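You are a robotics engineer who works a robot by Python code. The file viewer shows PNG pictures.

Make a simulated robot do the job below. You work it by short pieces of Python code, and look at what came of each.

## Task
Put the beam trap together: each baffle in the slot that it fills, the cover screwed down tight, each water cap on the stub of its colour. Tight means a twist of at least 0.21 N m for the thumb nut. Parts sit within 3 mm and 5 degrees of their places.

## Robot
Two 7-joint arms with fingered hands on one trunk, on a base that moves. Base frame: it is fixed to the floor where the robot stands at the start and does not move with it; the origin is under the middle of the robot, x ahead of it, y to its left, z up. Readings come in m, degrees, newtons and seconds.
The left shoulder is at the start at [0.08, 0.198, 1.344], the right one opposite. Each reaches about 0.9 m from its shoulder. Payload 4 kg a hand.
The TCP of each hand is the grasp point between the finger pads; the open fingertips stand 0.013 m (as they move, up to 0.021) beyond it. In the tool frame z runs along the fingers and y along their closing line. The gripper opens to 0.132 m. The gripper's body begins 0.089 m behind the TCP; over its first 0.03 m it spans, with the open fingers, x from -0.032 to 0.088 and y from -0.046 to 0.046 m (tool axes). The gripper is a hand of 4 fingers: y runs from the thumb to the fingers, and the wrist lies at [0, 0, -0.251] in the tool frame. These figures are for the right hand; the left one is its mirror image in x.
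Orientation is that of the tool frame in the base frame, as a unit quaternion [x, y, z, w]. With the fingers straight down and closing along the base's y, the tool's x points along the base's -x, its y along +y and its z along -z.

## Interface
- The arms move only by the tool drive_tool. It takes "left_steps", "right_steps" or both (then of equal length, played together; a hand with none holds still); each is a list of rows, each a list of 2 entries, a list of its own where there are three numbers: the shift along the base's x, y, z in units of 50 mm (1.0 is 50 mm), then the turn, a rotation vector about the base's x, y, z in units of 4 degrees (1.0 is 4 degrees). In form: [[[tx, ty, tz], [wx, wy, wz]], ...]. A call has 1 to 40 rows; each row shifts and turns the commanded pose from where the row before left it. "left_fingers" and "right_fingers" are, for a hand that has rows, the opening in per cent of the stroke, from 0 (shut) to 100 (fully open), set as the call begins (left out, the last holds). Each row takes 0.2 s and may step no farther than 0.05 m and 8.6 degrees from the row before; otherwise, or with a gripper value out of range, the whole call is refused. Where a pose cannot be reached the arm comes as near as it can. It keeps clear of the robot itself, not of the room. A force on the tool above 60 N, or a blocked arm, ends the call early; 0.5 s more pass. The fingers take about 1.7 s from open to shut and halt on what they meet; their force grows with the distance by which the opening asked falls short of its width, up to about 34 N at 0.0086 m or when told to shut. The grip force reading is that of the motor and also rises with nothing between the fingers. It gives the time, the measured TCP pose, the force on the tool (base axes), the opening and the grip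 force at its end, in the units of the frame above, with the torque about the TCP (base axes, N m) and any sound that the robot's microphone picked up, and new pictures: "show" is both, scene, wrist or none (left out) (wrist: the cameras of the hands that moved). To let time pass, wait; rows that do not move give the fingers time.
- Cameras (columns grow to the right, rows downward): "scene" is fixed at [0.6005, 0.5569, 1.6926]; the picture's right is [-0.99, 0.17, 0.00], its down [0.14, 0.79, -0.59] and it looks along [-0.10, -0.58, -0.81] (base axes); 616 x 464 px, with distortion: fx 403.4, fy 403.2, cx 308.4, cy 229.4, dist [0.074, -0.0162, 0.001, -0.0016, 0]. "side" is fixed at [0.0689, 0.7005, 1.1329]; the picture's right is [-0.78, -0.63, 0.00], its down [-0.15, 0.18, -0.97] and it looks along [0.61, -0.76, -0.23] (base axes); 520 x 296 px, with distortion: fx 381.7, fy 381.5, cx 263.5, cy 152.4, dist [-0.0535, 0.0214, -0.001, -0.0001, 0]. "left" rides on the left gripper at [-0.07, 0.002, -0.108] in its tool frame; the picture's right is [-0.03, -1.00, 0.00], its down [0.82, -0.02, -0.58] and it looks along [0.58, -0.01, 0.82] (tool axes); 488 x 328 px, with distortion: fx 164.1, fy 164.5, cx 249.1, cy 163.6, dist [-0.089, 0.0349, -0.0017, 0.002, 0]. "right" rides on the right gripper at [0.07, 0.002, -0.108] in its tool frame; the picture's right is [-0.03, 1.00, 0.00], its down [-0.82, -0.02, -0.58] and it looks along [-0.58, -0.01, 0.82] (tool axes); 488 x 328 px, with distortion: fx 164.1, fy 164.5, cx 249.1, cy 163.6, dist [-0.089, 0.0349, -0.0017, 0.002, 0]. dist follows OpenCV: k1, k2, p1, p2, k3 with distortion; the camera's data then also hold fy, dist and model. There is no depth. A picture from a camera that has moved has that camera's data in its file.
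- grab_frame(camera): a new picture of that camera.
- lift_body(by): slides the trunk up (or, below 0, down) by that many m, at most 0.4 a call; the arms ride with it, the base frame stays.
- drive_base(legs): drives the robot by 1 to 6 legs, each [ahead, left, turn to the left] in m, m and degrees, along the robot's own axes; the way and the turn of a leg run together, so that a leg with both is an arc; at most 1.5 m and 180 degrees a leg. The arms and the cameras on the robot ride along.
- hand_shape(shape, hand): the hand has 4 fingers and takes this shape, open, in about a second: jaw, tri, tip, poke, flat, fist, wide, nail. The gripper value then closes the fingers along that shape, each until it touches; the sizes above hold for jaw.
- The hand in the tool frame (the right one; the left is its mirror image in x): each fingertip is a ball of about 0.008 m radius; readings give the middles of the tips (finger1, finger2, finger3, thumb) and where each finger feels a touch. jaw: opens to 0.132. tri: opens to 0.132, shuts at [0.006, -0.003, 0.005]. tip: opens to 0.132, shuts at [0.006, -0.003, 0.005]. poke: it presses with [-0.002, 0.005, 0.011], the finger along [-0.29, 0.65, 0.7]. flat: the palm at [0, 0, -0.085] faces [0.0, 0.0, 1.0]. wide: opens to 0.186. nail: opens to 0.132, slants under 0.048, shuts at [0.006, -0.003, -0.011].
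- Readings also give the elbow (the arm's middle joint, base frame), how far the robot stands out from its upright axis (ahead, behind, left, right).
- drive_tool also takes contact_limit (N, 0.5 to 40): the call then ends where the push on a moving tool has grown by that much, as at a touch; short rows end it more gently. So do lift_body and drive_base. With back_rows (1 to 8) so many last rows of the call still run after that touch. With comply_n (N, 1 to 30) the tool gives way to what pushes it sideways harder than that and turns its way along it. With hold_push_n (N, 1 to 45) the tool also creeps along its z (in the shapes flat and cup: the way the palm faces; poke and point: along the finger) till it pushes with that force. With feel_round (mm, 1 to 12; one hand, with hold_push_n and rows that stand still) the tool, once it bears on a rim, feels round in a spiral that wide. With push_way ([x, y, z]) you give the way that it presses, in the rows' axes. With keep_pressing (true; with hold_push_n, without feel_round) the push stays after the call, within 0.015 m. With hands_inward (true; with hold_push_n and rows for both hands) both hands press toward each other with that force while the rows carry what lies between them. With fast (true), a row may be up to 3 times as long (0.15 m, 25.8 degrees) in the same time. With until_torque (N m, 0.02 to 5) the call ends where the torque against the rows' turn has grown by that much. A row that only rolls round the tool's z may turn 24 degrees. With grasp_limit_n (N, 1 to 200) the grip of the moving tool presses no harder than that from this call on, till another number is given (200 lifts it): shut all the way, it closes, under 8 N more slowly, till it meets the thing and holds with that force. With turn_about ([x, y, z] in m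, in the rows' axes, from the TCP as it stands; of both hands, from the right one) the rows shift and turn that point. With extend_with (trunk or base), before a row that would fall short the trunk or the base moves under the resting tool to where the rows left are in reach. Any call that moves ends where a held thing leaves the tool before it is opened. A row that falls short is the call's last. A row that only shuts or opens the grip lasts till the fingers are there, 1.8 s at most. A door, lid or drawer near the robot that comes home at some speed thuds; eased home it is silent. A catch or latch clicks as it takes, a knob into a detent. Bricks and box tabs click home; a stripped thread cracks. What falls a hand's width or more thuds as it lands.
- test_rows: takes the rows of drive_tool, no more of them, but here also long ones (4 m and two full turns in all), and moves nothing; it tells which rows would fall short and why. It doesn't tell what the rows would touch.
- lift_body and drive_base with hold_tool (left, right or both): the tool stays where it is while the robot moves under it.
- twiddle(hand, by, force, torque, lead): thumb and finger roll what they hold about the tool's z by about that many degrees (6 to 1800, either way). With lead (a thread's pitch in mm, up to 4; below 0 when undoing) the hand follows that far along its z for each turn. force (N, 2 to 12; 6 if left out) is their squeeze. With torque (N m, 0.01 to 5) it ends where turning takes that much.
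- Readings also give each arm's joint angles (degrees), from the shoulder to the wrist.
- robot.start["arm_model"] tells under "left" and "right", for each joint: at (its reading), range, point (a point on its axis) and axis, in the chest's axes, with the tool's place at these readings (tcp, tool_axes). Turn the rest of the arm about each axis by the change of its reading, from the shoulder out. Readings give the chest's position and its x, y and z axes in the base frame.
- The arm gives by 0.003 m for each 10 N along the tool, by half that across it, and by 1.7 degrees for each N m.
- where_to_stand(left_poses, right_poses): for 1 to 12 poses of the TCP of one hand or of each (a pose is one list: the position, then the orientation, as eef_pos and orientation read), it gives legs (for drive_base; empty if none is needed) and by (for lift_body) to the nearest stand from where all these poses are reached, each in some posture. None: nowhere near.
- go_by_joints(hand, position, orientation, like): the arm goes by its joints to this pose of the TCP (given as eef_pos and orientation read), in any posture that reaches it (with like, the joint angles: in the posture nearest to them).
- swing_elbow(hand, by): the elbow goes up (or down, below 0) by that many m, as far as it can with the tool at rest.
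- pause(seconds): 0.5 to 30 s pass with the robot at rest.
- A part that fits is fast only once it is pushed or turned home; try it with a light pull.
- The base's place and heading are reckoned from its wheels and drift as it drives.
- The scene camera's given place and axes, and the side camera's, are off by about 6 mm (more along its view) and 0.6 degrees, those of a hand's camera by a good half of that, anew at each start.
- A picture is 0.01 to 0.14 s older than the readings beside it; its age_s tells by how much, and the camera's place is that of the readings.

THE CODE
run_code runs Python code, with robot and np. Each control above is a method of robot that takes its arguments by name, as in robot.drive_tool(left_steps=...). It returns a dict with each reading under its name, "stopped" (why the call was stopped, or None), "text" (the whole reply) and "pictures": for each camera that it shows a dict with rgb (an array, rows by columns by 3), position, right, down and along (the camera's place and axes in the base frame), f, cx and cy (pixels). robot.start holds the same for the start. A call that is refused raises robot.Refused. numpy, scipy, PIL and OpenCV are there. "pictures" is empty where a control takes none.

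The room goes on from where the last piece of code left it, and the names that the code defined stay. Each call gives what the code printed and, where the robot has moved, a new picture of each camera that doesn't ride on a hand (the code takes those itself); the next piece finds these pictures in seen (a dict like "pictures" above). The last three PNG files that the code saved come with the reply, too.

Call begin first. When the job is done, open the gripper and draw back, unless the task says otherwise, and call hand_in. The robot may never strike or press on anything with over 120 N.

Request:
begin()

```text
The code runs in /workdir/runs/start0.
t: 0.0
left_eef_pos: [0.4383, 0.1364, 1.0028]
left_orientation: [0.0, 1.0, 0.0, -0.001]
left_wrist_force: [-0.1, 0.4, 0.4]
left_moment: [0.01, -0.01, -0.02]
left_finger_gap: 0.132
left_gripper_force: 0.1
left_shape: jaw
left_fingertips: [[-0.0178, 0.0742, 0.0054], [0.018, 0.0746, 0.0047], [0.0179, -0.0739, 0.0049], [-0.0188, -0.0743, 0.0045]]
left_joint angles: [-9.6, -33.2, 94.2, 55.2, 112.2, 156.9, -148.2]
left_elbow: [0.1512, 0.1838, 1.1567]
right_eef_pos: [0.3502, -0.1706, 1.0019]
right_orientation: [0.0, 1.0, 0.0, 0.0]
right_wrist_force: [-0.2, 0.2, -0.1]
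right_moment: [0.0, 0.0, -0.03]
right_finger_gap: 0.1321
right_gripper_force: 0.0
right_shape: jaw
right_fingertips: [[0.0184, 0.0736, 0.0056], [-0.0175, 0.0738, 0.0051], [-0.0186, -0.0739, 0.0051], [0.0177, -0.0736, 0.0053]]
right_joint angles: [-5.8, -59.3, 95.1, 82.3, 105.8, 163.9, 21.6]
right_elbow: [0.0654, -0.1996, 1.1462]
trunk travel left (down, up): [-0.753, 0.087]
robot x, y, heading: [-0.001, -0.0013, -0.0]
stands out: [0.533, 0.275, 0.276, 0.275]
chest position: [0.0012, -0.0011, 1.3433]
chest axes: [[1.0, 0.0, -0.0011], [0.0, 1.0, 0.0001], [0.0011, -0.0001, 1.0]]
at 0 s; pictures: scene, side
```

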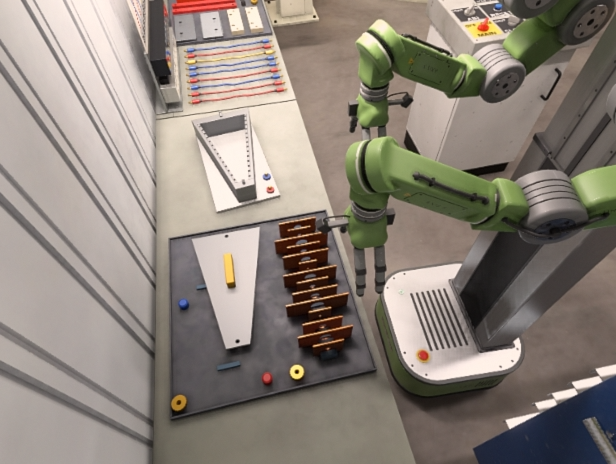

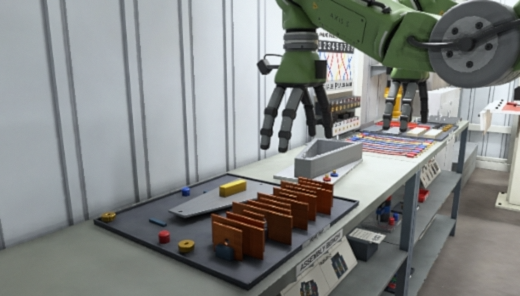

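```python
import numpy as np, cv2
from PIL import Image
print(robot.start.keys())
print(robot.start['arm_model'])
def save(img,name,scale=1,crop=None):
    im=Image.fromarray(img)
    if crop: im=im.crop(crop)
    if scale!=1: im=im.resize((int(im.width*scale),int(im.height*scale)),Image.BICUBIC)
    im.save(name)
P=robot.start['pictures']
print(P.keys(), {k:v for k,v in P['scene'].items() if k!='rgb'})
save(P['scene']['rgb'],'a.png',3.5,(140,90,400,430))
l=robot.grab_frame(camera='left'); r=robot.grab_frame(camera='right')
print(l.keys())
save(l['pictures']['left']['rgb'],'l.png',2); save(r['pictures']['right']['rgb'],'r.png',2)
print({k:v for k,v in l['pictures']['left'].items() if k!='rgb'})
```

```text
dict_keys(['stopped', 'text', 't', 'left_eef_pos', 'left_orientation', 'left_wrist_force', 'left_moment', 'left_finger_gap', 'left_gripper_force', 'left_shape', 'left_fingertips', 'left_joint angles', 'left_elbow', 'right_eef_pos', 'right_orientation', 'right_wrist_force', 'right_moment', 'right_finger_gap', 'right_gripper_force', 'right_shape', 'right_fingertips', 'right_joint angles', 'right_elbow', 'trunk travel left (down, up)', 'robot x, y, heading', 'stands out', 'chest position', 'chest axes', 'pictures', 'arm_model'])
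{'left': {'at': [-9.6, -33.24, 94.17, 55.15, 112.22, 156.91, -148.18], 'range': [[-107.0, 107.0], [-66.0, 124.0], [-26.0, 95.0], [2.0, 147.0], [-164.0, 164.0], [-164.0, 164.0], [-172.0, 172.0]], 'point': [[0.0784, 0.1977, 0.1003], [0.0785, 0.1977, 0.0002], [-0.0121, 0.213, -0.1404], [0.1499, 0.1856, -0.1903], [0.252, 0.1683, -0.1796], [0.4356, 0.1372, -0.0882], [0.4357, 0.1372, -0.1582]], 'axis': [[-0.0011, 0.0001, 1.0], [-0.1668, -0.986, -0.0001], [-0.1668, -0.986, -0.0001], [-0.1668, -0.986, -0.0001], [-0.8851, 0.1498, -0.4407], [-0.7364, 0.4567, 0.4992], [-0.0012, 0.0002, 1.0]], 'slides': [False, False, False, False, False, False, False], 'tcp': [0.4359, 0.1372, -0.3395], 'tool_axes': [[-1.0, 0.0001, -0.0012], [0.0001, 1.0, -0.0002], [0.0012, -0.0002, -1.0]]}, 'right': {'at': [-5.79, -59.26, 95.11, 82.27, 105.84, 163.86, 21.63], 'range': [[-107.0, 107.0], [-66.0, 124.0], [-26.0, 95.0], [2.0, 147.0], [-164.0, 164.0], [-164.0, 164.0], [-172.0, 172.0]], 'point': [[0.0784, -0.1974, 0.1003], [0.0785, -0.1974, 0.0002], [-0.065, -0.212, -0.0858], [0.062, -0.1991, -0.2006], [0.1646, -0.1887, -0.1863], [0.3465, -0.1702, -0.0883], [0.3467, -0.1702, -0.1583]], 'axis': [[0.0011, -0.0001, -1.0], [0.1009, -0.9949, 0.0002], [0.1009, -0.9949, 0.0002], [0.1009, -0.9949, 0.0002], [0.8769, 0.0891, 0.4724], [0.8063, 0.3192, -0.498], [0.0025, 0.0003, -1.0]], 'slides': [False, False, False, False, False, False, False], 'tcp': [0.3472, -0.1702, -0.3396], 'tool_axes': [[-1.0, 0.0001, -0.0025], [0.0001, 1.0, 0.0003], [0.0025, 0.0003, -1.0]]}}
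dict_keys(['scene', 'right', 'left', 'side']) {'position': array([0.6005, 0.5569, 1.6926]), 'right': array([-0.9856,  0.1692,  0.    ]), 'down': array([ 0.1362,  0.7935, -0.5931]), 'along': array([-0.1003, -0.5845, -0.8051]), 'f': 403.4, 'cx': 308.4, 'cy': 229.4, 'fy': 403.2, 'dist': array([ 0.074 , -0.0162,  0.001 , -0.0016,  0.    ]), 'model': 'radial', 'age_s': 0.081}
dict_keys(['stopped', 'text', 'taken', 'pictures'])
{'position': array([0.5095, 0.137 , 1.1109]), 'right': array([ 2.430e-02, -9.997e-01,  8.000e-04]), 'down': array([-0.8162, -0.0195,  0.5775]), 'along': array([-0.5774, -0.0147, -0.8163]), 'f': 164.1, 'cx': 249.1, 'cy': 163.6, 'fy': 164.5, 'dist': array([-0.089 ,  0.0349, -0.0017,  0.002 ,  0.    ]), 'model': 'radial', 'age_s': 0.023}
at 0 s; pictures: a.png, l.png, r.png
```

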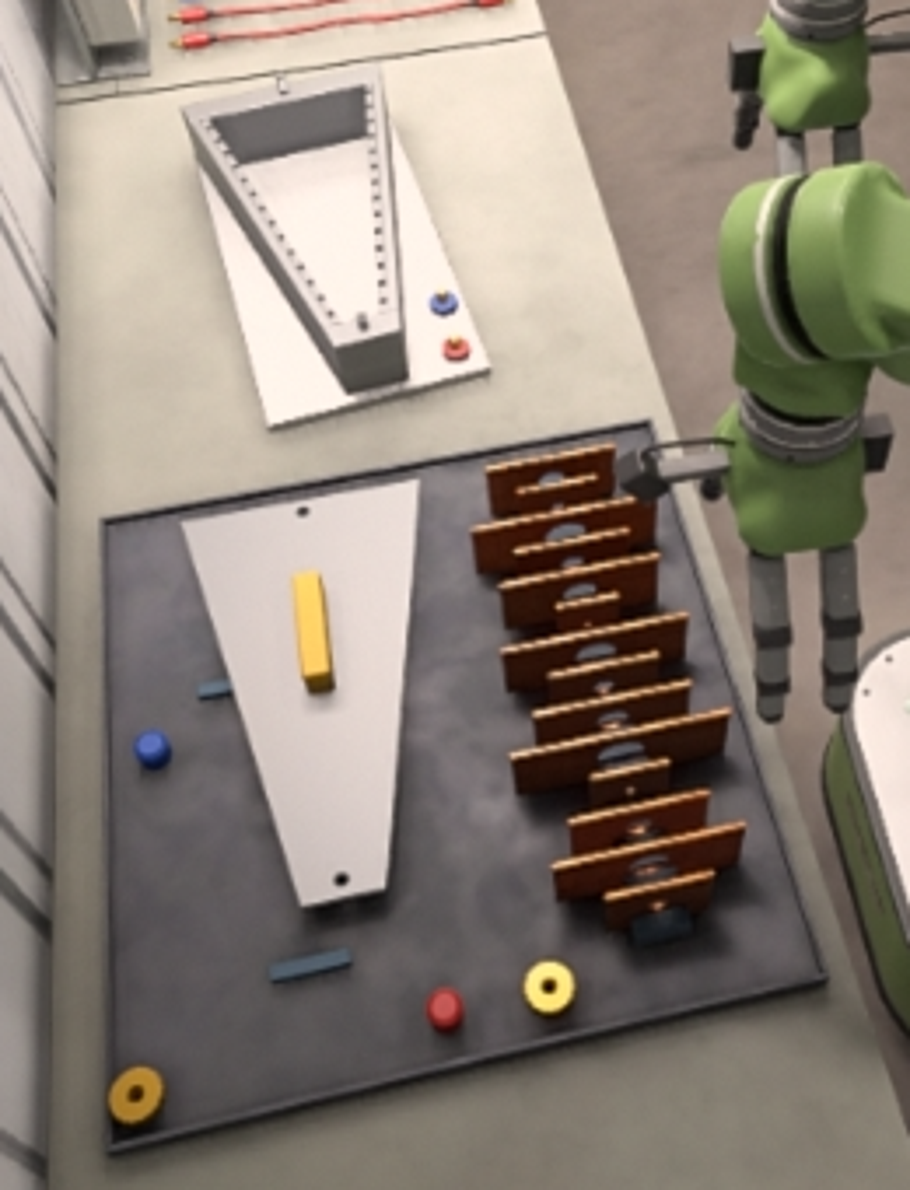

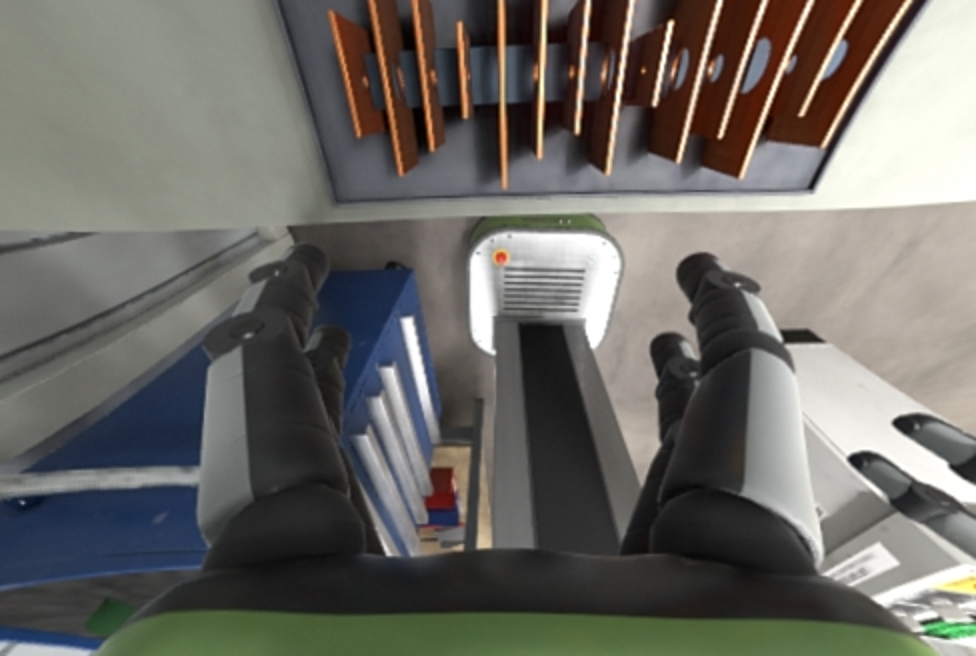

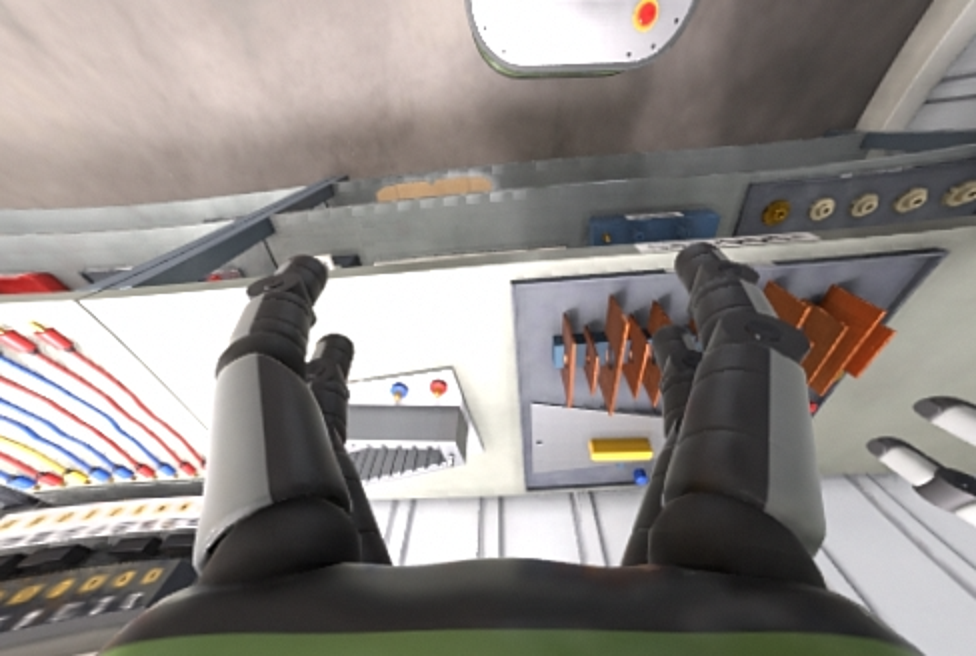

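```python
from scipy.spatial.transform import Rotation as Rot
from scipy.optimize import least_squares
np.set_printoptions(precision=4,suppress=True,linewidth=150)
def Kmat(c): return np.array([[c['f'],0,c['cx']],[0,c['fy'],c['cy']],[0,0,1.]])
def Rc(c): return np.array([c['right'],c['down'],c['along']]).T
def ray(c,u,v):
    p=cv2.undistortPointsIter(np.array([[[u,v]]],float),Kmat(c),np.array(c['dist'],float),None,None,(cv2.TERM_CRITERIA_COUNT|cv2.TERM_CRITERIA_EPS,100,1e-10))[0,0]
    d=Rc(c)@np.array([p[0],p[1],1]); return np.array(c['position']),d/np.linalg.norm(d)
def onz(c,u,v,z):
    o,d=ray(c,u,v); return o+d*(z-o[2])/d[2]
def proj(c,X):
    X=np.atleast_2d(np.array(X,float)); q=(X-c['position'])@Rc(c)
    x=q[:,0]/q[:,2]; y=q[:,1]/q[:,2]; k1,k2,p1,p2,k3=c['dist']; r2=x*x+y*y
    rad=1+k1*r2+k2*r2*r2+k3*r2**3
    xd=x*rad+2*p1*x*y+p2*(r2+2*x*x); yd=y*rad+p1*(r2+2*y*y)+2*p2*x*y
    return np.c_[c['f']*xd+c['cx'],c['fy']*yd+c['cy']]
def tri(obs):
    A=np.zeros((3,3)); b=np.zeros(3)
    for c,u,v in obs:
        o,d=ray(c,u,v); M=np.eye(3)-np.outer(d,d); A+=M; b+=M@o
    X=np.linalg.solve(A,b)
    return X,[np.round(proj(c,X)[0]-[u,v],1).tolist() for c,u,v in obs]
S=P['scene']; D=P['side']
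def sc(u,v): return (S,140+u/3.5-0.36,90+v/3.5-0.36)
for n,o in dict(nut1=[sc(549,986),(D,186,244)],nut2=[sc(136,1094),(D,108,215)],red=[sc(445,1005),(D,164,233)],blue=[sc(152,745),(D,186,189)],rstub=[sc(456,348),(D,327,179)],bstub=[sc(443,302),(D,334,174)]).items():
    print(n,tri(o))
save(D['rgb'],'a.png',4,(80,120,400,296))
```

```text
nut1 (array([0.5813, 0.2868, 0.8074]), [[-0.7, 1.9], [2.0, -0.9]])
nut2 (array([0.8271, 0.3036, 0.8045]), [[-0.8, 2.0], [1.7, -0.6]])
red (array([0.6449, 0.2881, 0.8108]), [[-0.7, 1.9], [2.0, -0.8]])
blue (array([0.8228, 0.0826, 0.8089]), [[-1.0, 2.0], [1.8, -0.8]])
rstub (array([ 0.5823, -0.2417,  0.8071]), [[-1.6, 2.4], [2.5, -1.5]])
bstub (array([ 0.5876, -0.2935,  0.8094]), [[-1.7, 2.5], [2.6, -1.5]])
at 0 s; pictures: a.png
```

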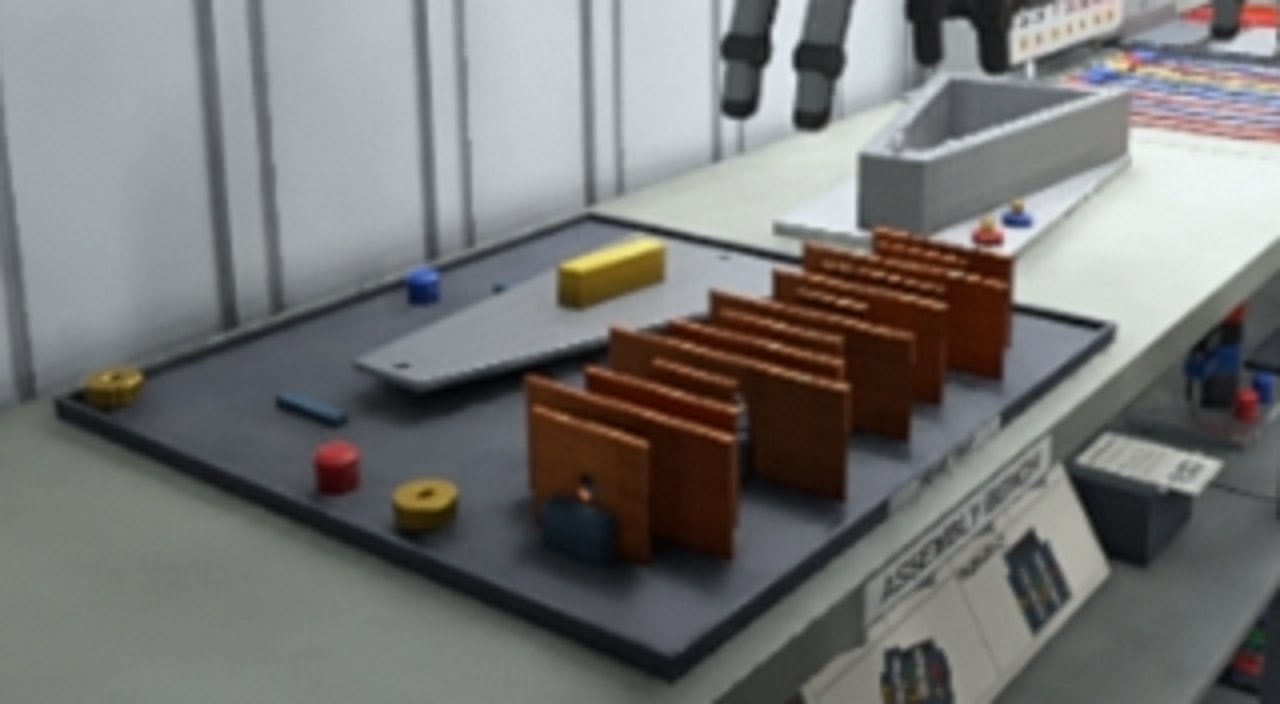

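```python
import time
def sz(u,v,z):
    c,a,b=sc(u,v); return onz(c,a,b,z)
for n,(u,v,z) in dict(tray_a=(650,422,.80),tray_b=(826,978,.80),tray_c=(108,1150,.80),tray_d=(103,520,.80),edge1=(545,40,.79),edge2=(905,1190,.79),wall1=(57,100,.79),wall2=(48,1180,.79),
   plate1=(490,370,.8),plate2=(270,425,.8),body1=(182,104,.86),body2=(381,66,.86),body3=(402,332,.86),body4=(334,347,.86),stud1=(283,88,.86),stud2=(363,324,.86),
   cov1=(182,522,.81),cov2=(419,480,.81),cov3=(386,889,.81),cov4=(302,907,.81),h1=(303,511,.81),h2=(341,879,.81),b1a=(486,467,.855),b1b=(614,447,.855),b14a=(604,894,.855),b14b=(713,873,.855)).items():
    print(n,sz(u,v,z))
print(robot.where_to_stand(right_poses=[[0.52,0.24,0.85,0,1,0,0],[0.52,0.24,0.97,0,1,0,0],[0.67,-0.55,0.85,0,1,0,0],[0.67,-0.55,0.97,0,1,0,0],[0.52,-0.12,0.85,0,1,0,0]])['text'])
print(robot.where_to_stand(right_poses=[[0.83,0.08,0.80,0,1,0,0],[0.67,-0.55,0.85,0,1,0,0]],left_poses=[[0.83,0.30,0.80,0,1,0,0]])['text'])
```

```text
tray_a [ 0.4302 -0.1499  0.8   ]
tray_b [0.4089 0.3049 0.8   ]
tray_c [0.8414 0.3261 0.8   ]
tray_d [ 0.862  -0.1255  0.8   ]
edge1 [ 0.437  -0.6721  0.79  ]
edge2 [0.3945 0.4237 0.79  ]
wall1 [ 0.9217 -0.6528  0.79  ]
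wall2 [0.8767 0.333  0.79  ]
plate1 [ 0.5513 -0.2275  0.8   ]
plate2 [ 0.7339 -0.1986  0.8   ]
body1 [ 0.7873 -0.5367  0.86  ]
body2 [ 0.6061 -0.5631  0.86  ]
body3 [ 0.6184 -0.2262  0.86  ]
body4 [ 0.6725 -0.2191  0.86  ]
stud1 [ 0.697  -0.5454  0.86  ]
stud2 [ 0.6482 -0.24    0.86  ]
cov1 [ 0.801  -0.1059  0.81  ]
cov2 [ 0.6208 -0.1152  0.81  ]
cov3 [0.6727 0.2064 0.81  ]
cov4 [0.7257 0.2086 0.81  ]
h1 [ 0.7108 -0.1007  0.81  ]
h2 [0.7005 0.1948 0.81  ]
b1a [ 0.5695 -0.0846  0.855 ]
b1b [ 0.4721 -0.0871  0.855 ]
b14a [0.5396 0.2501 0.855 ]
b14b [0.4717 0.2485 0.855 ]
legs: [[0.075, -0.15, 0.0], [0.0, 0.0, 60.0]]
by: 0.0
legs: None
by: None
at 0 s; pictures: scene, side
```

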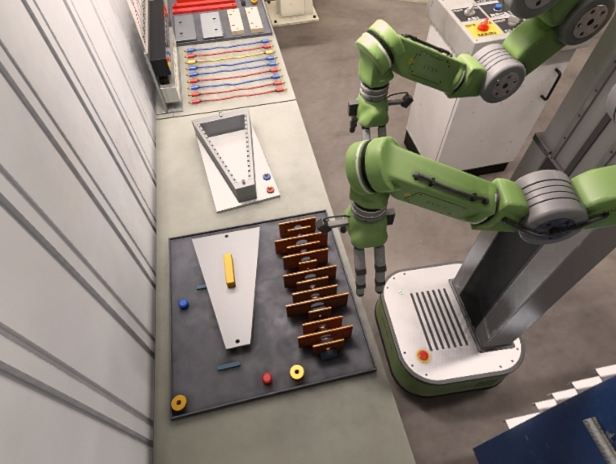

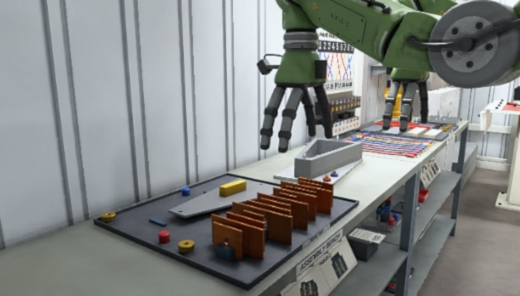

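```python
AM=robot.start['arm_model']
def fk(hand,q):
    m=AM[hand]; T=np.eye(4); pts=[]
    for i in range(7):
        a=np.array(m['axis'][i]);a=a/np.linalg.norm(a); p=np.array(m['point'][i])
        pts.append(T[:3,:3]@p+T[:3,3])
        R=Rot.from_rotvec(a*np.radians(q[i]-m['at'][i])).as_matrix()
        Ti=np.eye(4);Ti[:3,:3]=R;Ti[:3,3]=p-R@p; T=T@Ti
    return T[:3,:3]@np.array(m['tcp'])+T[:3,3], T[:3,:3]@np.array(m['tool_axes']).T, pts
for h in ['right']:
    pts=np.array(AM[h]['point']); print(np.linalg.norm(np.diff(pts,axis=0),axis=1))
def Rdown(yaw=0,pitch=0,roll=0):
    # yaw about base z; pitch>0: fingers lean toward +x (after yaw), roll about x
    return Rot.from_euler('z',yaw,degrees=True)*Rot.from_euler('y',-pitch,degrees=True)*Rot.from_euler('x',roll,degrees=True)*Rot.from_quat([0,1,0,0])
ST={'last':robot.start}
def upd(r):
    if 'right_eef_pos' in r: ST['last']=r
    return r
def pose(h):
    r=ST['last']; return np.array(r[h+'_eef_pos']),Rot.from_quat(r[h+'_orientation'])
def rows_to(h,p,R=None,step=0.04,astep=7,n=None,frm=None):
    p0,R0=frm if frm is not None else pose(h)
    d=np.array(p,float)-p0
    w=np.zeros(3) if R is None else np.degrees((R*R0.inv()).as_rotvec())
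    if n is None: n=max(1,int(np.ceil(np.linalg.norm(d)/step)),int(np.ceil(np.linalg.norm(w)/astep)))
    return [[(d/n/0.05).tolist(),(w/n/4).tolist()] for _ in range(n)]
Z=[[0,0,0],[0,0,0]]
def brief(r,h):
    R=Rot.from_quat(r[h+'_orientation']); e=(R*Rot.from_quat([0,1,0,0]).inv()).as_euler('ZYX',degrees=True)
    print(f"t={r['t']:.1f} {h} p={np.array(r[h+'_eef_pos'])} ypr={np.round(e*[1,-1,1],1)} F={r[h+'_wrist_force']} M={r[h+'_moment']} gap={r[h+'_finger_gap']} gf={r[h+'_gripper_force']} stop={r['stopped']}")
def drive(h,rows,fingers=None,quiet=False,**kw):
    a={h+'_steps':rows}
    if fingers is not None: a[h+'_fingers']=fingers
    r=upd(robot.drive_tool(**a,**kw))
    if not quiet: brief(r,h)
    return r
def move(h,p,R=None,fingers=None,step=0.04,astep=7,n=None,quiet=False,hold=0,**kw):
    return drive(h,rows_to(h,p,R,step,astep,n)+[Z]*hold,fingers,quiet,**kw)
def cam(n):
    return robot.grab_frame(camera=n)['pictures'][n]
r=move('left',[0.36,0.42,1.08],Rdown(0))
print(r['text'])
```

```text
[0.1001 0.1679 0.1717 0.1041 0.2074 0.07  ]
t=1.1 left p=[0.4276 0.1752 1.0118] ypr=[ 0.  -0.1  0. ] F=[-0.1, 0.1, 0.3] M=[0.0, -0.04, 0.02] gap=0.132 gf=0.0 stop=None
t: 1.1
left_eef_pos: [0.4276, 0.1752, 1.0118]
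left_orientation: [0.0, 1.0, 0.0, -0.001]
left_wrist_force: [-0.1, 0.1, 0.3]
left_moment: [0.0, -0.04, 0.02]
left_finger_gap: 0.132
left_gripper_force: 0.0
left_shape: jaw
left_fingertips: [[-0.0178, 0.0742, 0.0054], [0.018, 0.0746, 0.0047], [0.0179, -0.0739, 0.0049], [-0.0188, -0.0743, 0.0045]]
left_joint angles: [-3.6, -37.4, 96.1, 58.9, 107.0, 162.7, -159.4]
left_elbow: [0.136, 0.1944, 1.1517]
left hand out of reach, approached as far as the arm can: row 2 (row 2: joint 3, 6 at its end (1 is at the shoulder); short by 0.036 m and 0.0 degrees)
right_eef_pos: [0.3495, -0.1698, 1.0028]
right_orientation: [0.0, 1.0, 0.0, -0.001]
right_wrist_force: [0.3, 0.0, -0.6]
right_moment: [-0.01, -0.02, 0.0]
right_finger_gap: 0.1321
right_gripper_force: 0.1
right_shape: jaw
right_fingertips: [[0.0184, 0.0736, 0.0056], [-0.0175, 0.0738, 0.0051], [-0.0186, -0.0739, 0.0051], [0.0177, -0.0736, 0.0053]]
right_joint angles: [-5.8, -59.2, 95.2, 82.0, 105.8, 163.9, 21.6]
right_elbow: [0.0623, -0.1989, 1.1432]
left joints allow a turn about the tool's z of: [10.0, -330.0]
trunk travel left (down, up): [-0.753, 0.087]
robot x, y, heading: [-0.001, -0.0013, -0.0]
stands out: [0.523, 0.275, 0.275, 0.275]
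chest position: [0.0016, -0.0015, 1.3433]
chest axes: [[1.0, 0.0, -0.0014], [0.0, 1.0, 0.0003], [0.0014, -0.0003, 1.0]]
at 1 s; pictures: scene, side
```

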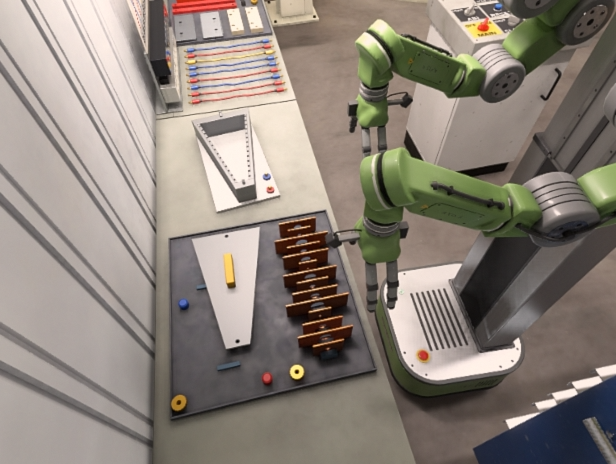

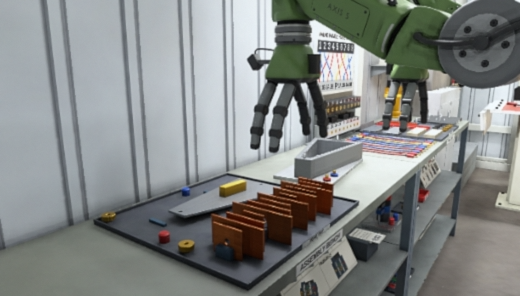

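```python
def ik(hand,p,R,q0=None,tries=6):
    m=AM[hand]; lo=np.array(m['range'])[:,0]; hi=np.array(m['range'])[:,1]
    best=None
    for t in range(tries):
        q=np.array(q0 if q0 is not None else m['at'],float)
        if t: q=q+np.random.randn(7)*np.array([10,30,30,30,10,10,10])
        q=np.clip(q,lo+1,hi-1)
        def f(q):
            a,b,_=fk(hand,q); return np.r_[(a-p)*10,(Rot.from_matrix(b)*R.inv()).as_rotvec()]
        s=least_squares(f,q,bounds=(lo,hi),max_nfev=60)
        if best is None or s.cost<best.cost: best=s
        if s.cost<1e-6: break
    return best.x,np.sqrt(2*best.cost)
t0=time.time()
for z in [-0.6,-0.55,-0.5,-0.45,-0.4,-0.35,-0.3,-0.25,-0.2]:
    s=''
    for r_ in [0.2,0.25,0.3,0.35,0.4,0.45,0.5,0.52,0.54,0.56,0.58,0.6,0.62,0.64]:
        q,e=ik('right',np.array([0.0784+r_,-0.1974,z]),Rdown(0),tries=2)
        s+=f' {r_:.2f}' if e<0.005 else '  -- '
    print(z,s)
print(time.time()-t0)
```

```text
-0.6  0.20 0.25 0.30 0.35 0.40 0.45 0.50 0.52 0.54  --   --   --   --   -- 
-0.55  0.20 0.25 0.30 0.35 0.40 0.45  --  0.52 0.54 0.56  --   --   --   -- 
-0.5  0.20 0.25 0.30 0.35 0.40 0.45 0.50 0.52  --  0.56 0.58  --   --   -- 
-0.45  0.20 0.25  --  0.35 0.40 0.45  --   --  0.54 0.56 0.58 0.60  --   -- 
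-0.4  0.20 0.25 0.30  --  0.40  --  0.50 0.52 0.54 0.56 0.58 0.60 0.62  -- 
-0.35   --  0.25 0.30  --  0.40 0.45 0.50  --  0.54 0.56 0.58 0.60 0.62 0.64
-0.3   --   --   --   --   --  0.45 0.50 0.52 0.54 0.56 0.58 0.60 0.62 0.64
-0.25   --   --   --   --   --   --  0.50 0.52 0.54 0.56  --   --  0.62 0.64
-0.2   --   --   --   --   --   --  0.50  --  0.54 0.56 0.58  --  0.62 0.64
58.07611608505249
at 1 s; pictures: none, as the robot has not moved
```

```python
c=cam('right'); save(c['rgb'],'a.png',3,(100,0,488,200))
print(c['position'])
for n,(u,v) in dict(basefront=(280,37),shelf_lo=(280,84),shelf_mid=(280,104),top=(240,128)).items():
    print(n,[onz(c,u,v,z)[:2] for z in (0.05,0.15,0.3,0.5,0.79)])
print(robot.test_rows(left_steps=rows_to('left',[0.25,0.55,0.98],Rdown(70)))['text'])
```

```text
[ 0.2789 -0.1702  1.1108]
basefront [array([ 0.2199, -0.0048]), array([ 0.2254, -0.0204]), array([ 0.2338, -0.0438]), array([ 0.2449, -0.075 ]), array([ 0.261 , -0.1202])]
shelf_lo [array([0.4525, 0.0124]), array([ 0.4361, -0.0048]), array([ 0.4116, -0.0306]), array([ 0.3788, -0.0651]), array([ 0.3314, -0.115 ])]
shelf_mid [array([0.5715, 0.0214]), array([0.5439, 0.0033]), array([ 0.5025, -0.0238]), array([ 0.4474, -0.0599]), array([ 0.3674, -0.1123])]
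top [array([ 0.7286, -0.2418]), array([ 0.6862, -0.2351]), array([ 0.6227, -0.2249]), array([ 0.5379, -0.2114]), array([ 0.4149, -0.1919])]
left hand would fall short: row 2, 3, 4, 5, 6, 7, 8, 9, 10, 11 (row 2: the arm would meet the robot's body; short by 0.01 m and 2.0 degrees; another posture of the arm reaches the last pose; with extend_with the robot looks for a place from which the rows are in reach)
left fingertips at the last pose, as now bent (base frame): [[0.187, 0.593, 0.976], [0.175, 0.559, 0.976], [0.314, 0.508, 0.976], [0.326, 0.542, 0.976]]
at 1 s; pictures: scene, side, a.png
```

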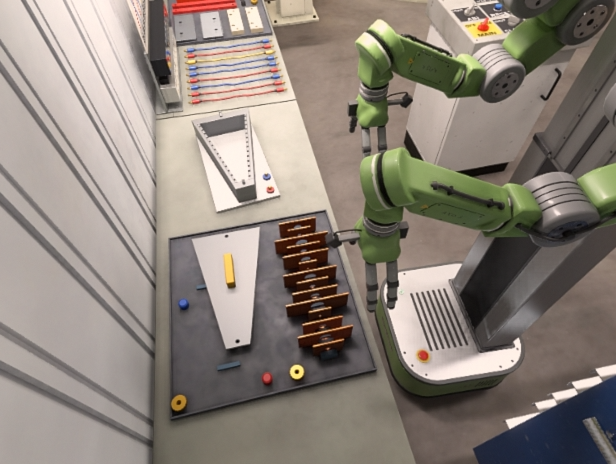

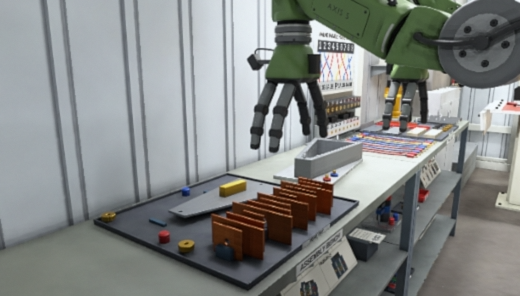

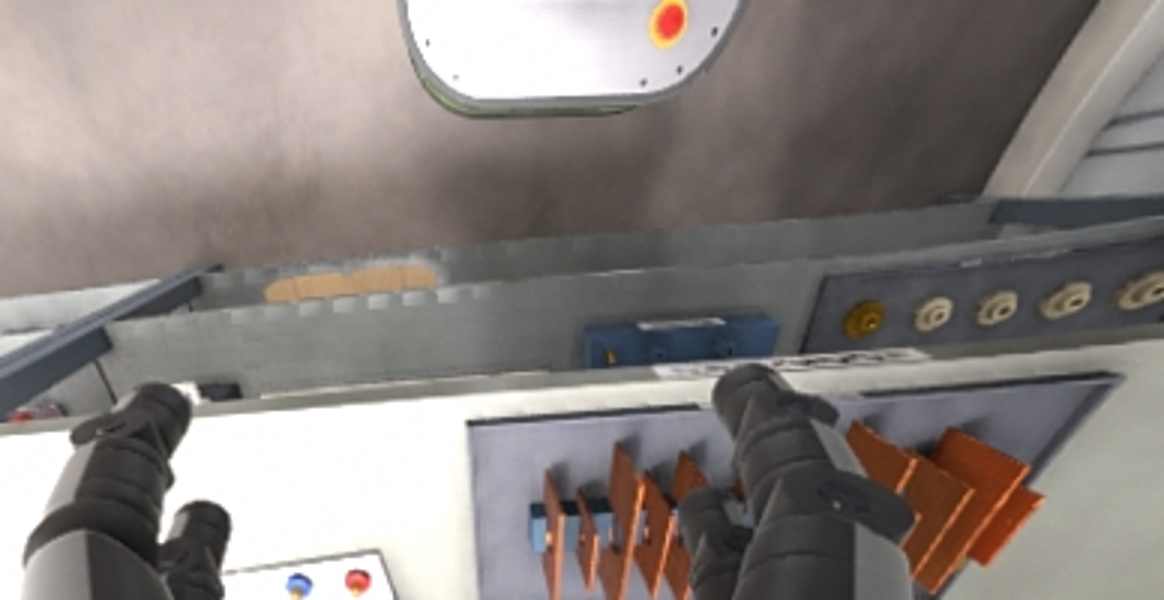

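```python
p0,R0=pose('left')
wp=[([0.48,0.25,1.0],Rdown(25)),([0.44,0.42,1.0],Rdown(70)),([0.33,0.52,1.0],Rdown(110))]
rows=[];fr=(p0,R0)
for p,R in wp:
    rows+=rows_to('left',p,R,frm=fr); fr=(np.array(p),R)
t=robot.test_rows(left_steps=rows); print(t['text'])
if 'fall short' not in t['text']:
    r=drive('left',rows); print(r['left_joint angles'])
```

```text
every row is in reach
left fingertips at the last pose, as now bent (base frame): [[0.255, 0.512, 0.996], [0.267, 0.478, 0.996], [0.406, 0.529, 0.996], [0.394, 0.563, 0.996]]
t=5.6 left p=[0.3318 0.5205 1.0017] ypr=[109.8   0.3  -0.1] F=[-0.3, -0.6, -0.5] M=[0.01, 0.0, -0.01] gap=0.132 gf=0.1 stop=None
[51.9, -16.8, 80.2, 53.1, 111.1, 157.8, -100.7]
at 6 s; pictures: scene, side
```

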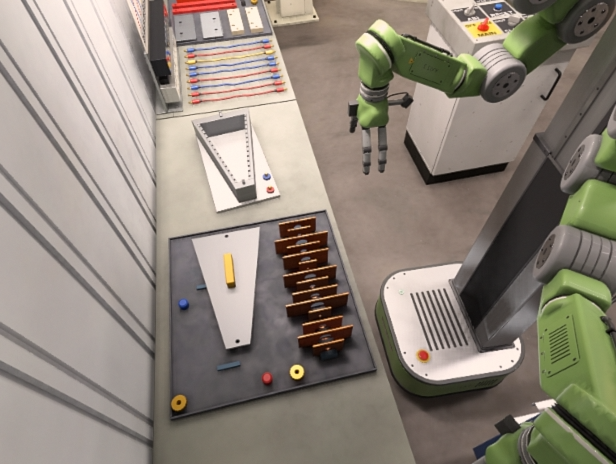

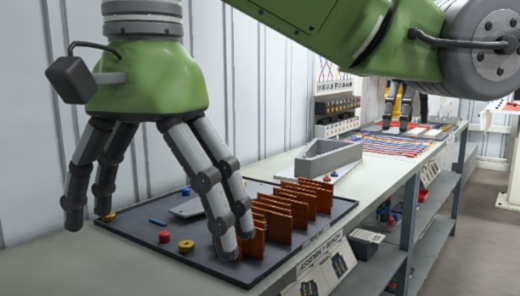

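```python
S0=seen['scene']; D0=seen['side']
r=upd(robot.drive_base(legs=[[0.13,-0.04,0]])); print(r['text'])
c=cam('right'); save(c['rgb'],'a.png',2.5)
```

```text
t: 7.6
left_eef_pos: [0.4654, 0.4797, 1.0018]
left_orientation: [0.819, -0.573, -0.003, -0.001]
left_wrist_force: [-0.7, -0.6, -0.1]
left_moment: [0.01, -0.01, 0.0]
left_finger_gap: 0.132
left_gripper_force: 0.1
left_shape: jaw
left_fingertips: [[-0.0178, 0.0742, 0.0054], [0.018, 0.0746, 0.0047], [0.0179, -0.0739, 0.0049], [-0.0188, -0.0743, 0.0045]]
left_joint angles: [51.9, -17.0, 80.4, 53.2, 111.0, 157.9, -100.8]
left_elbow: [0.2846, 0.2499, 1.1479]
right_eef_pos: [0.4842, -0.2097, 1.0026]
right_orientation: [-0.001, 1.0, 0.0, -0.001]
right_wrist_force: [0.6, -0.5, -0.1]
right_moment: [-0.03, 0.03, -0.01]
right_finger_gap: 0.1321
right_gripper_force: 0.1
right_shape: jaw
right_fingertips: [[0.0184, 0.0736, 0.0056], [-0.0175, 0.0738, 0.0051], [-0.0186, -0.0739, 0.0051], [0.0177, -0.0736, 0.0053]]
right_joint angles: [-5.8, -57.7, 92.2, 83.3, 106.7, 163.0, 22.4]
right_elbow: [0.1964, -0.2414, 1.1429]
trunk travel left (down, up): [-0.761, 0.079]
robot x, y, heading: [0.1305, -0.04, -0.2]
stands out: [0.42, 0.275, 0.61, 0.275]
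chest position: [0.1362, -0.0395, 1.3517]
chest axes: [[1.0, 0.0014, -0.0024], [-0.0014, 1.0, -0.0003], [0.0024, 0.0003, 1.0]]
at 8 s; pictures: scene, side, a.png
```

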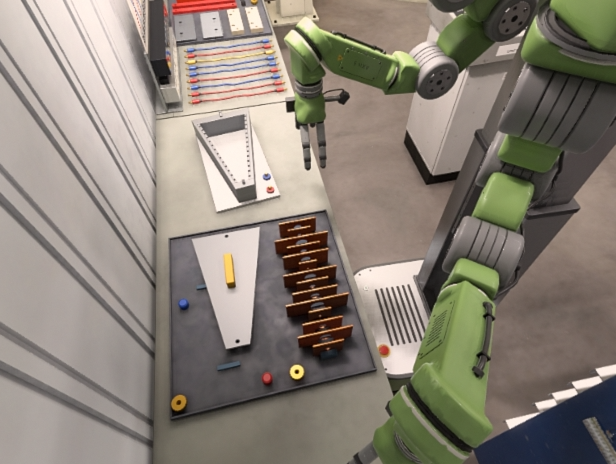

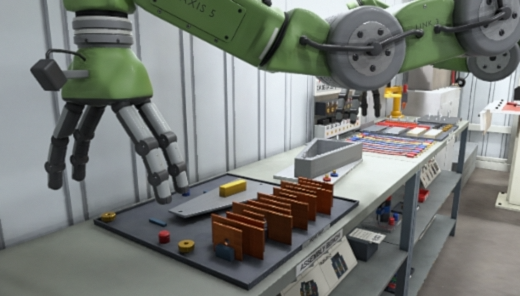

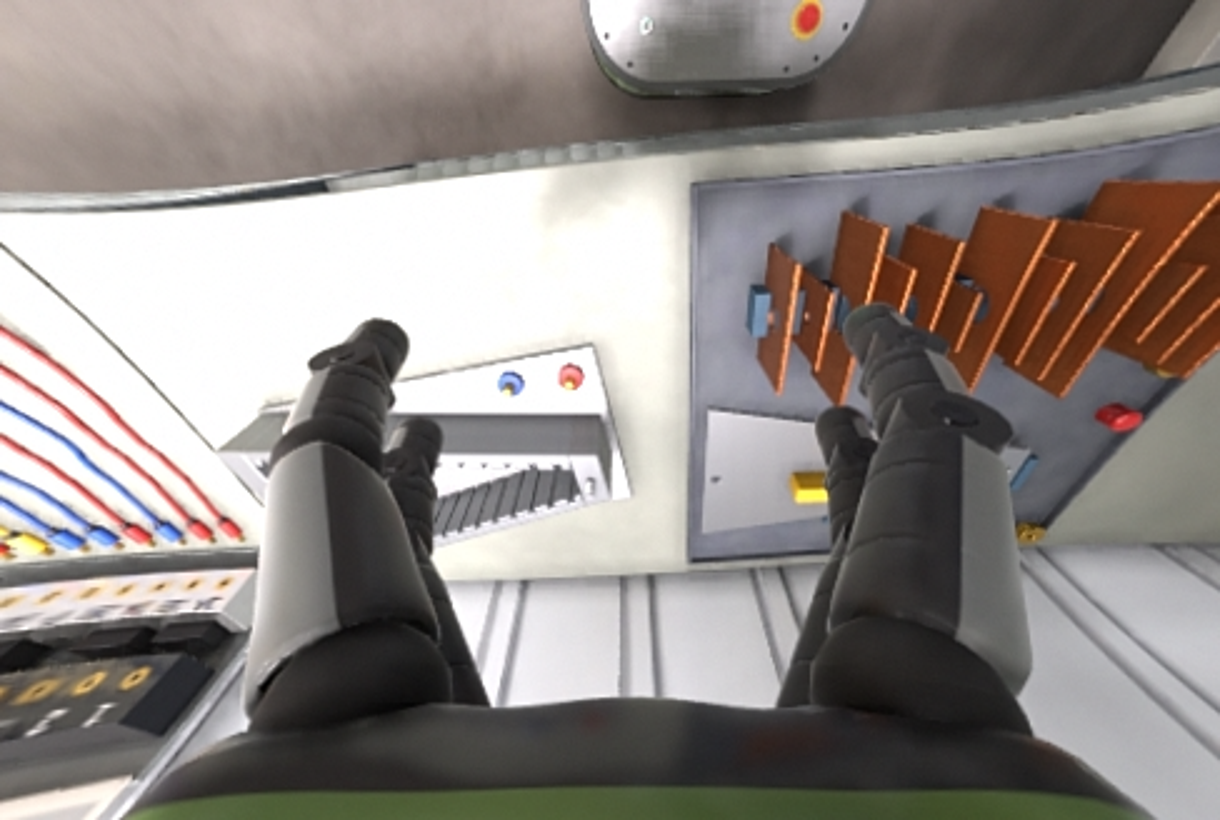

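```python
r=upd(robot.lift_body(by=-0.045)); brief(r,'right'); print(r['chest position'])
V=[]
def snap(tag='',h='right'):
    c=cam(h); c=dict(c); p,R=pose(h); c['tp']=p; c['tR']=R; c['tag']=tag; c['hand']=h; V.append(c); return c
r=move('right',[0.72,-0.33,0.94],Rdown(0),hold=2); print(r['right_joint angles'],r['chest position'])
c=snap('body'); save(c['rgb'],'a.png',2.5)
```

```text
t=8.8 right p=[ 0.4839 -0.2088  0.9589] ypr=[ 0.1 -0.1  0. ] F=[0.0, 0.0, 0.1] M=[-0.01, 0.0, -0.01] gap=0.1321 gf=0.1 stop=None
[0.1354, -0.0389, 1.307]
t=10.8 right p=[ 0.7173 -0.3311  0.9407] ypr=[ 0.1 -0.1  0. ] F=[0.3, 0.1, -0.3] M=[0.01, -0.01, 0.0] gap=0.1321 gf=0.1 stop=None
[10.9, 13.7, 58.0, 36.9, 126.5, 139.5, 25.6] [0.1348, -0.0389, 1.3112]
at 11 s; pictures: scene, side, a.png
```

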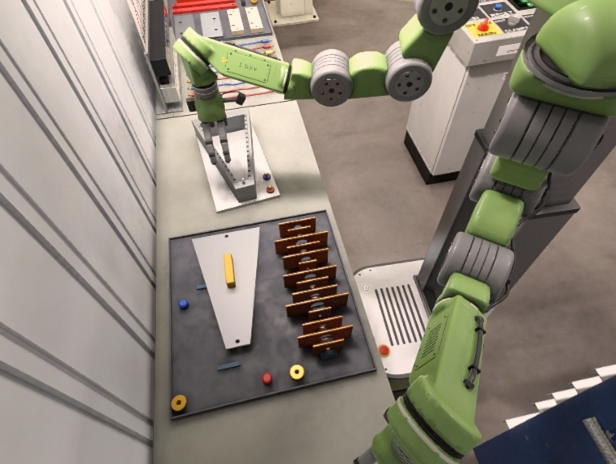

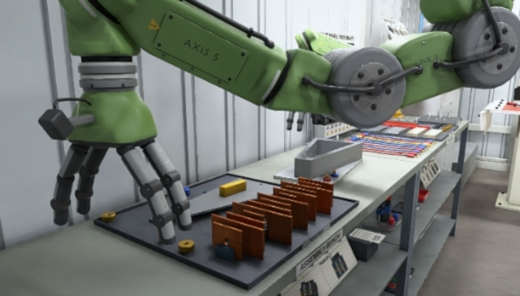

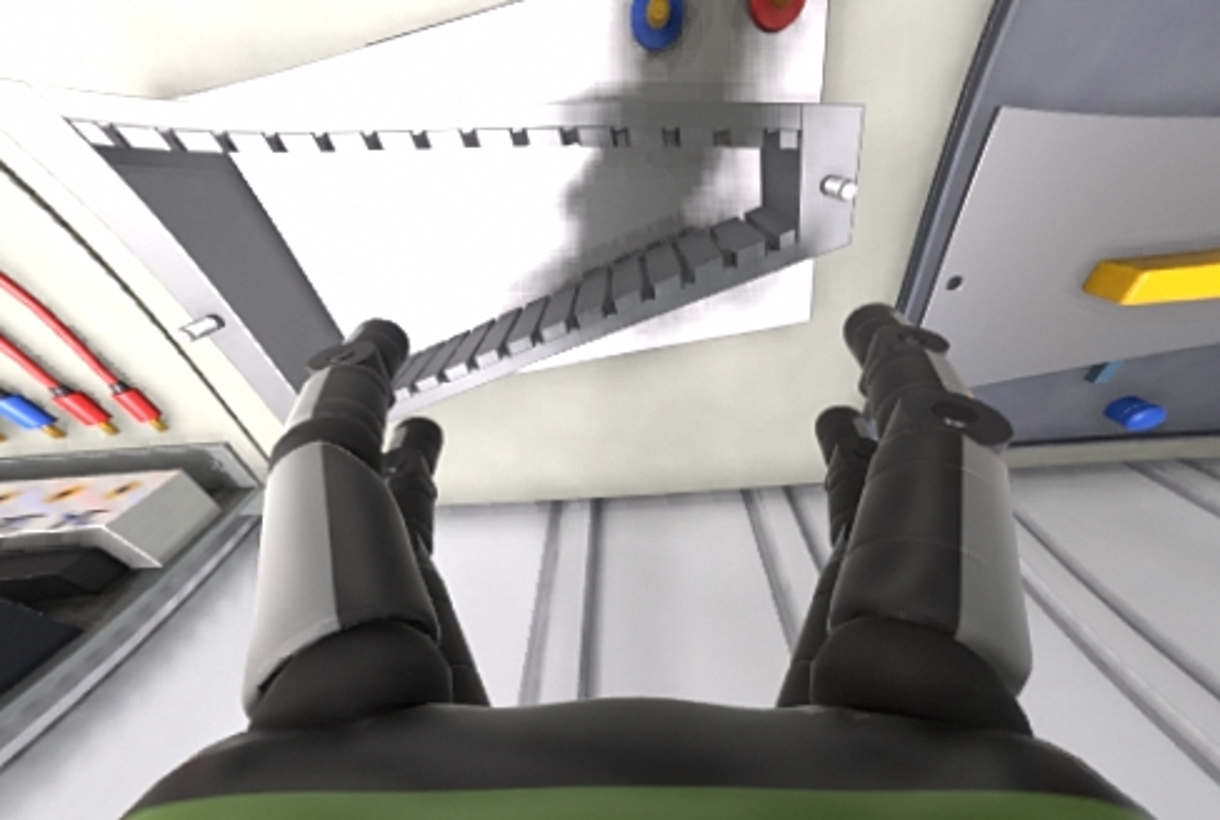

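```python
views=[([0.70,-0.27,0.915],9),([0.715,-0.38,0.915],9),([0.73,-0.48,0.915],9),([0.66,-0.48,0.93],-20),([0.66,-0.38,0.93],-50),([0.66,-0.42,0.93],-80),([0.64,-0.30,0.93],-80),([0.62,-0.28,0.93],-20),([0.66,-0.27,0.93],45),([0.70,-0.36,0.93],70)]
for p,y in views:
    rows=rows_to('right',p,Rdown(y))+[Z]*2
    t=robot.test_rows(right_steps=rows)
    if 'fall short' in t['text']: print(p,y,t['text']); continue
    r=drive('right',rows); c=snap('body')
def mosaic(ims,name,cols=2,scale=1.0):
    ims=[np.array(Image.fromarray(i).resize((int(i.shape[1]*scale),int(i.shape[0]*scale)),Image.BICUBIC)) for i in ims]
    h=max(i.shape[0] for i in ims); w=max(i.shape[1] for i in ims); rows=(len(ims)+cols-1)//cols
    M=np.zeros((h*rows,w*cols,3),np.uint8)
    for k,i in enumerate(ims): M[(k//cols)*h:(k//cols)*h+i.shape[0],(k%cols)*w:(k%cols)*w+i.shape[1]]=i
    Image.fromarray(M).save(name)
mosaic([v['rgb'][:230] for v in V[1:7]],'a.png',2,1.6); mosaic([v['rgb'][:230] for v in V[7:]],'b.png',2,1.6)
```

```text
t=12.5 right p=[ 0.7009 -0.2722  0.9156] ypr=[8.7 0.4 0.1] F=[0.8, 0.2, -0.4] M=[0.01, 0.01, 0.02] gap=0.1321 gf=0.1 stop=None
t=14.0 right p=[ 0.7149 -0.3789  0.9138] ypr=[ 9.2 -0.2 -0.1] F=[-0.9, 0.0, 0.0] M=[-0.02, -0.01, -0.01] gap=0.1321 gf=0.1 stop=None
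t=15.3 right p=[ 0.7309 -0.4772  0.9158] ypr=[ 8.7 -0.1 -0.1] F=[0.3, 0.1, 0.4] M=[0.02, 0.01, 0.03] gap=0.1321 gf=0.0 stop=None
t=17.1 right p=[ 0.6598 -0.4828  0.9282] ypr=[-19.7   0.6  -0. ] F=[0.6, -0.3, -0.3] M=[0.0, 0.0, -0.04] gap=0.1321 gf=0.0 stop=None
t=18.6 right p=[ 0.6595 -0.3781  0.9296] ypr=[-50.1  -0.1  -0. ] F=[-0.4, 0.3, 0.2] M=[0.03, 0.01, 0.03] gap=0.1321 gf=0.0 stop=None
t=20.1 right p=[ 0.6589 -0.4219  0.9305] ypr=[-80.3  -0.3  -0.1] F=[0.6, 0.0, 0.3] M=[-0.02, 0.01, 0.0] gap=0.1321 gf=0.1 stop=None
t=21.7 right p=[ 0.6404 -0.2991  0.9328] ypr=[-79.7   0.    0.5] F=[0.6, 0.7, 0.9] M=[0.01, -0.02, 0.0] gap=0.1321 gf=0.1 stop=None
t=24.1 right p=[ 0.6196 -0.2773  0.9283] ypr=[-19.9  -0.1  -0.2] F=[0.1, -0.7, -0.6] M=[-0.03, 0.0, 0.0] gap=0.1321 gf=0.0 stop=None
t=26.5 right p=[ 0.6613 -0.272   0.9291] ypr=[45.2 -0.   0. ] F=[-0.1, 0.8, 0.9] M=[0.0, 0.01, -0.01] gap=0.1321 gf=0.0 stop=None
t=28.0 right p=[ 0.7004 -0.3611  0.9294] ypr=[69.5  0.2  0. ] F=[-0.2, 0.5, 0.5] M=[-0.01, 0.03, 0.02] gap=0.1321 gf=0.1 stop=None
at 28 s; pictures: scene, side, a.png, b.png
```

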